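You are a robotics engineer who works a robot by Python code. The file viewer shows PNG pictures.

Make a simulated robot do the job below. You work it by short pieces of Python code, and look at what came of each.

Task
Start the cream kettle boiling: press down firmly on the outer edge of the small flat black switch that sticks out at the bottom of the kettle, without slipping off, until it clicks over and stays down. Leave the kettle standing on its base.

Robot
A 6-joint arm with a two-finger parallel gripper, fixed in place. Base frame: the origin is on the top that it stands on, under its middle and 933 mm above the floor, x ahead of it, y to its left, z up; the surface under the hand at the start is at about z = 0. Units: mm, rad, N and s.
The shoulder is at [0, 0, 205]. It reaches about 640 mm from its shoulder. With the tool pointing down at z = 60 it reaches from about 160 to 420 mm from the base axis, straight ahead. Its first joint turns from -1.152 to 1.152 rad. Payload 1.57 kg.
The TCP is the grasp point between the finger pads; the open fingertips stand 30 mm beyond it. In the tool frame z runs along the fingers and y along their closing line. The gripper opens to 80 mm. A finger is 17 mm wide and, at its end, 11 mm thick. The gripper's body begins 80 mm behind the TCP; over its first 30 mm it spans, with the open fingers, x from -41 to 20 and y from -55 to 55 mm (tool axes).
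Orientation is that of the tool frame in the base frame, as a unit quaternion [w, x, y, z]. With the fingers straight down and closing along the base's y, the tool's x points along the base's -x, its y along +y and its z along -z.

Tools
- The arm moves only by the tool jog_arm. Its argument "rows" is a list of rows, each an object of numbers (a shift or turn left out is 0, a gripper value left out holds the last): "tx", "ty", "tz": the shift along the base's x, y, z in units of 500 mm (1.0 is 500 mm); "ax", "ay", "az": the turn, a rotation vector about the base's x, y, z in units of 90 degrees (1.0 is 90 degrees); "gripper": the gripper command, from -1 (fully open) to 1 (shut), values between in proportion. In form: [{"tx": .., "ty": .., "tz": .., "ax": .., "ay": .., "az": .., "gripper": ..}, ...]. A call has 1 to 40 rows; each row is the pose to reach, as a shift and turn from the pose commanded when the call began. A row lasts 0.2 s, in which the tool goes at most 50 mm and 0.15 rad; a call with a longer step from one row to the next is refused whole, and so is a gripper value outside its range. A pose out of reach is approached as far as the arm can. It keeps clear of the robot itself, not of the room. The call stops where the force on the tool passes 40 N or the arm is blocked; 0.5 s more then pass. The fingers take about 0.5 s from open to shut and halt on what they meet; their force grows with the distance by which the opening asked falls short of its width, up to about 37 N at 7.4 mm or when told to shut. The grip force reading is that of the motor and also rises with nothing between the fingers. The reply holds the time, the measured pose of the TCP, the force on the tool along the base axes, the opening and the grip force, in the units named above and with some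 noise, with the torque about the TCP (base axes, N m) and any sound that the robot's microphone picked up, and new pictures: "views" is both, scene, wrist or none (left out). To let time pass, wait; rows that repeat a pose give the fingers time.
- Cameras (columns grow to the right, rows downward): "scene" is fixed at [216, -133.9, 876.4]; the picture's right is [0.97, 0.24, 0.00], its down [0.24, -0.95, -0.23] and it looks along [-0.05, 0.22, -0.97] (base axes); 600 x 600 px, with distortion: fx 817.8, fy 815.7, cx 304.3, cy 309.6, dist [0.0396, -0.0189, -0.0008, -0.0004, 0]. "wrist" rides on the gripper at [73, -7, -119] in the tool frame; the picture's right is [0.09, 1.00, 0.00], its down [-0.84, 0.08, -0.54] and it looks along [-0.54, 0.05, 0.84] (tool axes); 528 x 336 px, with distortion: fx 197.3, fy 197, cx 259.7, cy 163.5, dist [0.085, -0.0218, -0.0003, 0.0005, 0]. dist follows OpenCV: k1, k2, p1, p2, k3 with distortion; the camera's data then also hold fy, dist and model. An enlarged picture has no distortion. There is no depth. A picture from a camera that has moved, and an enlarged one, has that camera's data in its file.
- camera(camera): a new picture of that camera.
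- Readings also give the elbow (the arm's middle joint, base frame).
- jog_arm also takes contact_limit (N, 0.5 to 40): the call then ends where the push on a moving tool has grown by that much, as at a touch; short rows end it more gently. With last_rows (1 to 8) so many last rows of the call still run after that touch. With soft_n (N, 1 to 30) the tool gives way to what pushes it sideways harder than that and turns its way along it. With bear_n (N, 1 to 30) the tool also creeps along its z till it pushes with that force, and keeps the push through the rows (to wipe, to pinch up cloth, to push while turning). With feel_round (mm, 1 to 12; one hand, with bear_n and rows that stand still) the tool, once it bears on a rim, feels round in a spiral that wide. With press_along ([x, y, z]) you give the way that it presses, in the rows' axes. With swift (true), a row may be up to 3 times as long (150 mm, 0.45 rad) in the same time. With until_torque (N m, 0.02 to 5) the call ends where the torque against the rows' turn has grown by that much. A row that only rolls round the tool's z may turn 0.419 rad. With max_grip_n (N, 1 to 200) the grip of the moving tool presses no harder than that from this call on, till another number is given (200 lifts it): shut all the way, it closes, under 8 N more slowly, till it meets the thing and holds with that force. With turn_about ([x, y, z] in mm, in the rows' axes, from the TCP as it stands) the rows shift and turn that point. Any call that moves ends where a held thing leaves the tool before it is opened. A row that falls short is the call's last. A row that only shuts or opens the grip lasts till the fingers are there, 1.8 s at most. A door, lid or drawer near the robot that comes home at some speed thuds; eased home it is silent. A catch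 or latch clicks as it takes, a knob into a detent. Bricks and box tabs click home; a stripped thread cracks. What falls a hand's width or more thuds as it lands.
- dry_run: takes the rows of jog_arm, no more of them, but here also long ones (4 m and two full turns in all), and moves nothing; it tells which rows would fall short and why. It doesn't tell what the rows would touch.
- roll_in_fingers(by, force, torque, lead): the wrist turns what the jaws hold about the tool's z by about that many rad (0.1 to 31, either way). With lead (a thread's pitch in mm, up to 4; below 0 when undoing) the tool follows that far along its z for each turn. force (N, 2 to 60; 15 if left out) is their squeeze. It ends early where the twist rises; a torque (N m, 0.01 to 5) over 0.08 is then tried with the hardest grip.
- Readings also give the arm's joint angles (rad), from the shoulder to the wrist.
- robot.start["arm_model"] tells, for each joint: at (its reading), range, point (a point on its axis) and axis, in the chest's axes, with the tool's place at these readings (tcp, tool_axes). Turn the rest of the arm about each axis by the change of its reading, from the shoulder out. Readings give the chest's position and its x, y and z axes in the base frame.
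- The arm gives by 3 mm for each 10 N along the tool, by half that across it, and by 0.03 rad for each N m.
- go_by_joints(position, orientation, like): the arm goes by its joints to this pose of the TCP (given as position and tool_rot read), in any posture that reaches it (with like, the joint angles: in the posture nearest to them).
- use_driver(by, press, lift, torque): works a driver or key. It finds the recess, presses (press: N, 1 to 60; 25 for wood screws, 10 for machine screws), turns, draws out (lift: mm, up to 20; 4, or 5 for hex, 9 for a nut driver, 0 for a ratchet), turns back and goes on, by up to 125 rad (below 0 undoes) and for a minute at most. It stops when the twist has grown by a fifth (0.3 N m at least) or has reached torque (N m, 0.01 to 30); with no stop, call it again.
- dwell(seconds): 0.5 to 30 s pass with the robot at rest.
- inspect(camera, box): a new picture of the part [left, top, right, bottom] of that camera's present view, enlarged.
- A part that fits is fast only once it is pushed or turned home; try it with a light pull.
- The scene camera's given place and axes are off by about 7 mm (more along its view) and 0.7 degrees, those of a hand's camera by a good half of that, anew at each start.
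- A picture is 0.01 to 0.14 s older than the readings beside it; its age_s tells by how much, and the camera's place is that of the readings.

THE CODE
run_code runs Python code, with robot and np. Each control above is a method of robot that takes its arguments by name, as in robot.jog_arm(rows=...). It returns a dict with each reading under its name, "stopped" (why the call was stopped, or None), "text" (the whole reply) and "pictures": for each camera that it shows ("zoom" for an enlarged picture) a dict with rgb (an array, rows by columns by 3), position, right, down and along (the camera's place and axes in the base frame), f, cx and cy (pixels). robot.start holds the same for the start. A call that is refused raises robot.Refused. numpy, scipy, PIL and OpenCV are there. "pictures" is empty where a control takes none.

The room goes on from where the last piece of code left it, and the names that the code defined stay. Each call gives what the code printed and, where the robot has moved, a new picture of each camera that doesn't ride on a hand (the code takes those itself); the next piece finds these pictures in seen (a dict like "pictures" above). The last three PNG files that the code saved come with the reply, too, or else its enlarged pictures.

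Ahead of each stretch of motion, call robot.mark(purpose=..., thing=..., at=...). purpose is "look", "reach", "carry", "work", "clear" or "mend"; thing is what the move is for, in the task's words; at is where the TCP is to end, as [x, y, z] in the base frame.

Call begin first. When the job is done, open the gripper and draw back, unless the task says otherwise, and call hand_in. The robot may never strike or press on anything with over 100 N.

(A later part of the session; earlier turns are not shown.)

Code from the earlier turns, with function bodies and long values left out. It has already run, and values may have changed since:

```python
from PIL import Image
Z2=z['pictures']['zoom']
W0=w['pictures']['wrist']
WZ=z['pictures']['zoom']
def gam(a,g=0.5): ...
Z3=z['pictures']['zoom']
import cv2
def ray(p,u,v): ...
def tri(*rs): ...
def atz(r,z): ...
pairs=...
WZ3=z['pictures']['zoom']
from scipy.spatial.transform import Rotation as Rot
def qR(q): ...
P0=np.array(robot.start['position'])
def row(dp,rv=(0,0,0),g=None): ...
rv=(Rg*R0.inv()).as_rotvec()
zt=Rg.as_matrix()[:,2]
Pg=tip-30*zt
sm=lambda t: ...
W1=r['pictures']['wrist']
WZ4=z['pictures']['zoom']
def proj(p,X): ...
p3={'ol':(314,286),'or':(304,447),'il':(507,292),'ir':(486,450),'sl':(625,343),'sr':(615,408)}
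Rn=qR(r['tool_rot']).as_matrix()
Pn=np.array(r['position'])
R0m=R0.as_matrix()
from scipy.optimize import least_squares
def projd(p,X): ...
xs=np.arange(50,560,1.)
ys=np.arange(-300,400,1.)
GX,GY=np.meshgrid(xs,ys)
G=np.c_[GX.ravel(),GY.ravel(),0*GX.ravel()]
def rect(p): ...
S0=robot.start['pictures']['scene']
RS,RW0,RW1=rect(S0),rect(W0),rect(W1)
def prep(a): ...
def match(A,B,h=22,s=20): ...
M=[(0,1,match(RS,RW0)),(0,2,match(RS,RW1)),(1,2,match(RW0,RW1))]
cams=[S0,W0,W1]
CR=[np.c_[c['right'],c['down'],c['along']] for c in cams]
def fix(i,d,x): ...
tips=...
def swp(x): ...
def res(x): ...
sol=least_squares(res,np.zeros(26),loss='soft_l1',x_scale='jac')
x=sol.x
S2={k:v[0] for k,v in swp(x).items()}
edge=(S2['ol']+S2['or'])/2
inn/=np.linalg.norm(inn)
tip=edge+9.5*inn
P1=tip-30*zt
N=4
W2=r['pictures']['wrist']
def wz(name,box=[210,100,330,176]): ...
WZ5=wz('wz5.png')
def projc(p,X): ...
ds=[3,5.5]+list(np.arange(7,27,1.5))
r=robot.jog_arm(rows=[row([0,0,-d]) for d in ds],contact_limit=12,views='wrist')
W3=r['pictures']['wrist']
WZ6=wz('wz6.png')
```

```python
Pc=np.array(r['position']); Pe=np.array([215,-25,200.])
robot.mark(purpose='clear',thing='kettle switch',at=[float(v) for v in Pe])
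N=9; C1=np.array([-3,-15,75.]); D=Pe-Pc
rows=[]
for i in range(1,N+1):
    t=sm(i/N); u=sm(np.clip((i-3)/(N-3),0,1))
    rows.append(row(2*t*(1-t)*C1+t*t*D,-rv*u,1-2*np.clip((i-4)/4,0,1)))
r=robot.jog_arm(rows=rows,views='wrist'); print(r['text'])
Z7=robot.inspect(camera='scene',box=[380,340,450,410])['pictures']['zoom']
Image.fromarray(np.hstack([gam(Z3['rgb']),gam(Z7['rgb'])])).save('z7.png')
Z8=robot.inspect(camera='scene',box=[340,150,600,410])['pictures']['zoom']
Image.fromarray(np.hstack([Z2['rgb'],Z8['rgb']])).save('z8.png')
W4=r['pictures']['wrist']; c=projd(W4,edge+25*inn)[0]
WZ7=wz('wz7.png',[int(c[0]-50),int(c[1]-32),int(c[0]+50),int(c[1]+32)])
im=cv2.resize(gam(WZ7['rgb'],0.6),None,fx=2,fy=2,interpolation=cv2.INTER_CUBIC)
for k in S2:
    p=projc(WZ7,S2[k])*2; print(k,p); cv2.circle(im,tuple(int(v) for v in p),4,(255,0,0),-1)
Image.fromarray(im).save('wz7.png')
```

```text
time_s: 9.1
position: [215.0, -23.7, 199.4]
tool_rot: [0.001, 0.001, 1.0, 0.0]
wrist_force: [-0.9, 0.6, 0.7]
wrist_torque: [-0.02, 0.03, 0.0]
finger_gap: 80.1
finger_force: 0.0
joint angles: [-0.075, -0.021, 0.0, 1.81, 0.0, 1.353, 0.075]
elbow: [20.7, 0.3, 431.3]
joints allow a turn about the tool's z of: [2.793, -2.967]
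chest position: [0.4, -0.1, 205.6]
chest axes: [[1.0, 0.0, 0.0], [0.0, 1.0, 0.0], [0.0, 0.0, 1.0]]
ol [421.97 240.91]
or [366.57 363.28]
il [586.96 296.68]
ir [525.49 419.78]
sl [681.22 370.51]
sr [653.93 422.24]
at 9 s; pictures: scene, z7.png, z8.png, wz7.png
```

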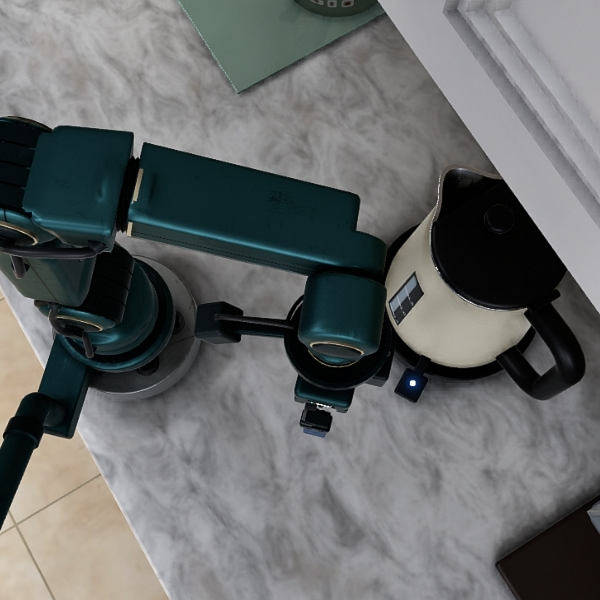

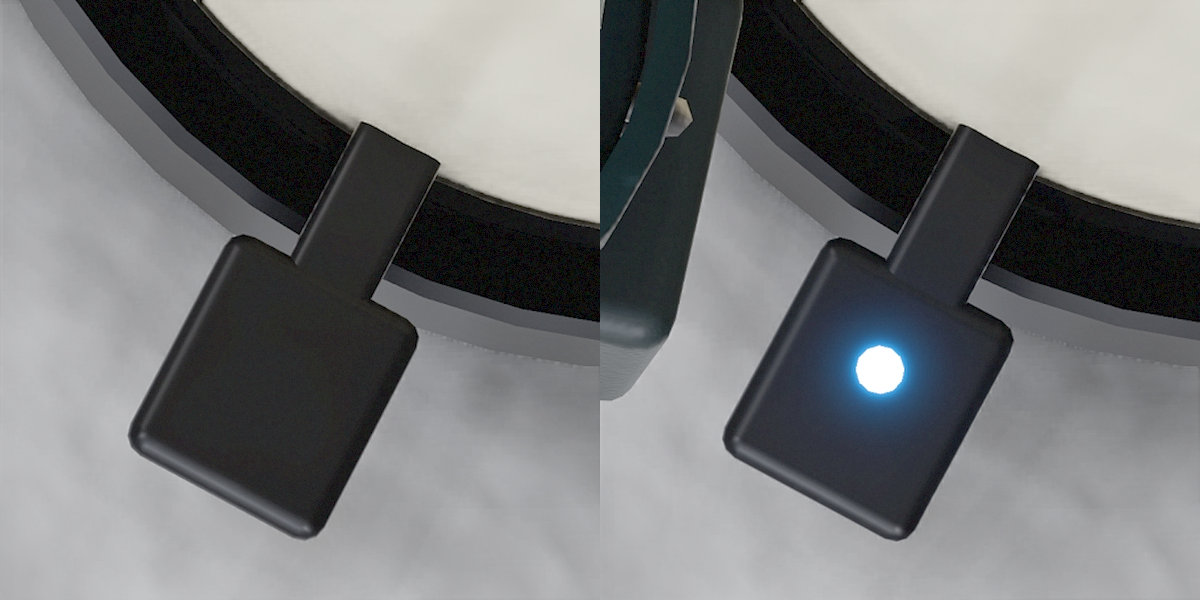

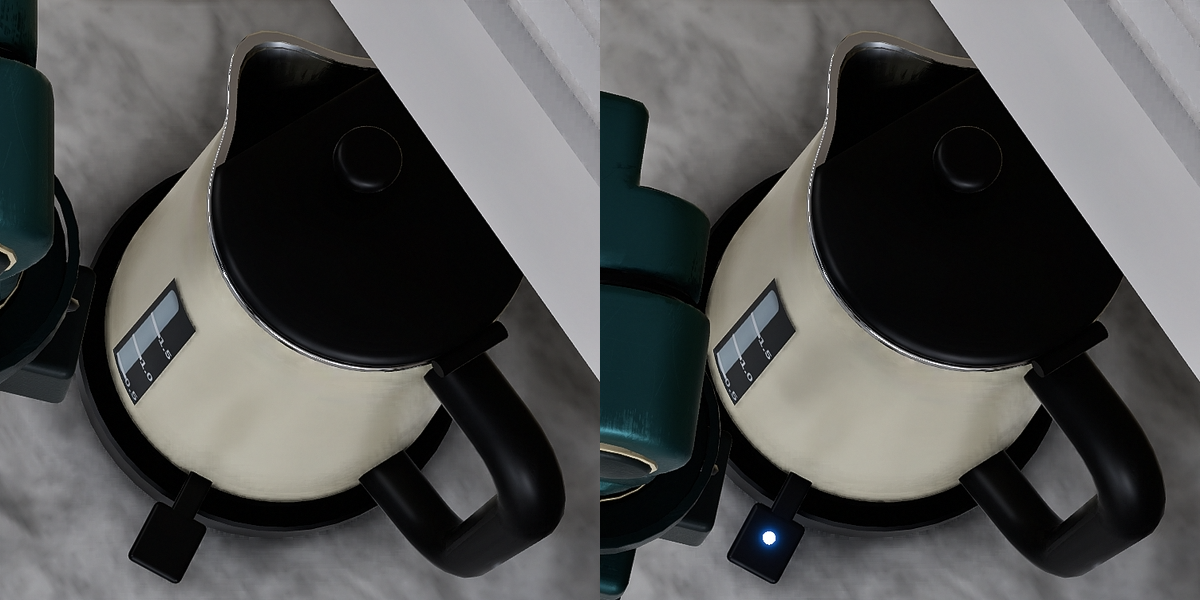

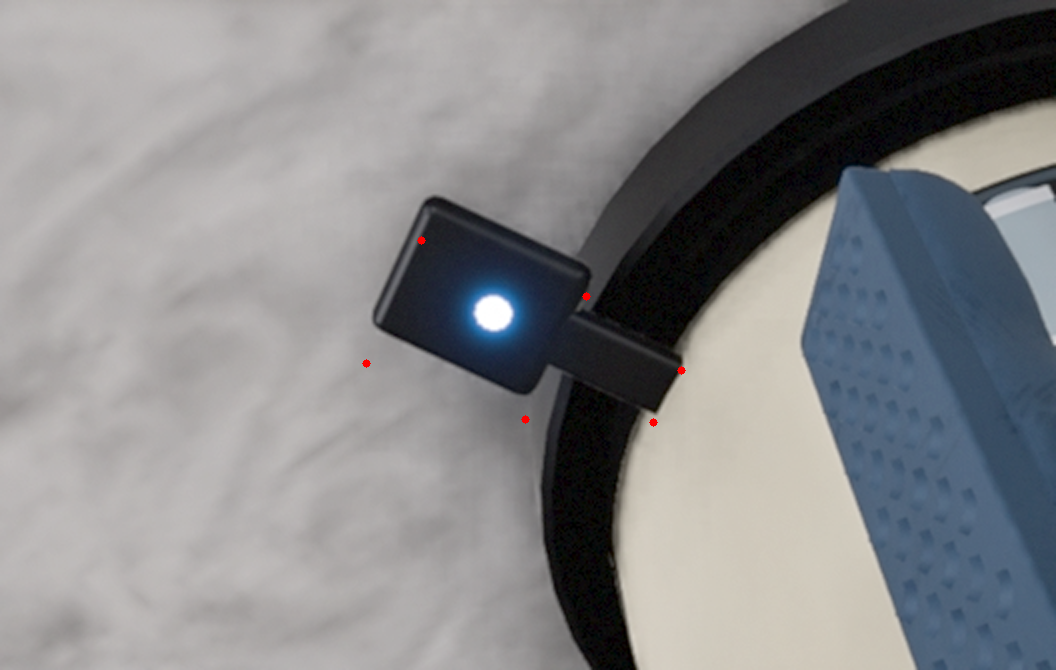

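Request:
hand_in()

```text
Handed in.
```

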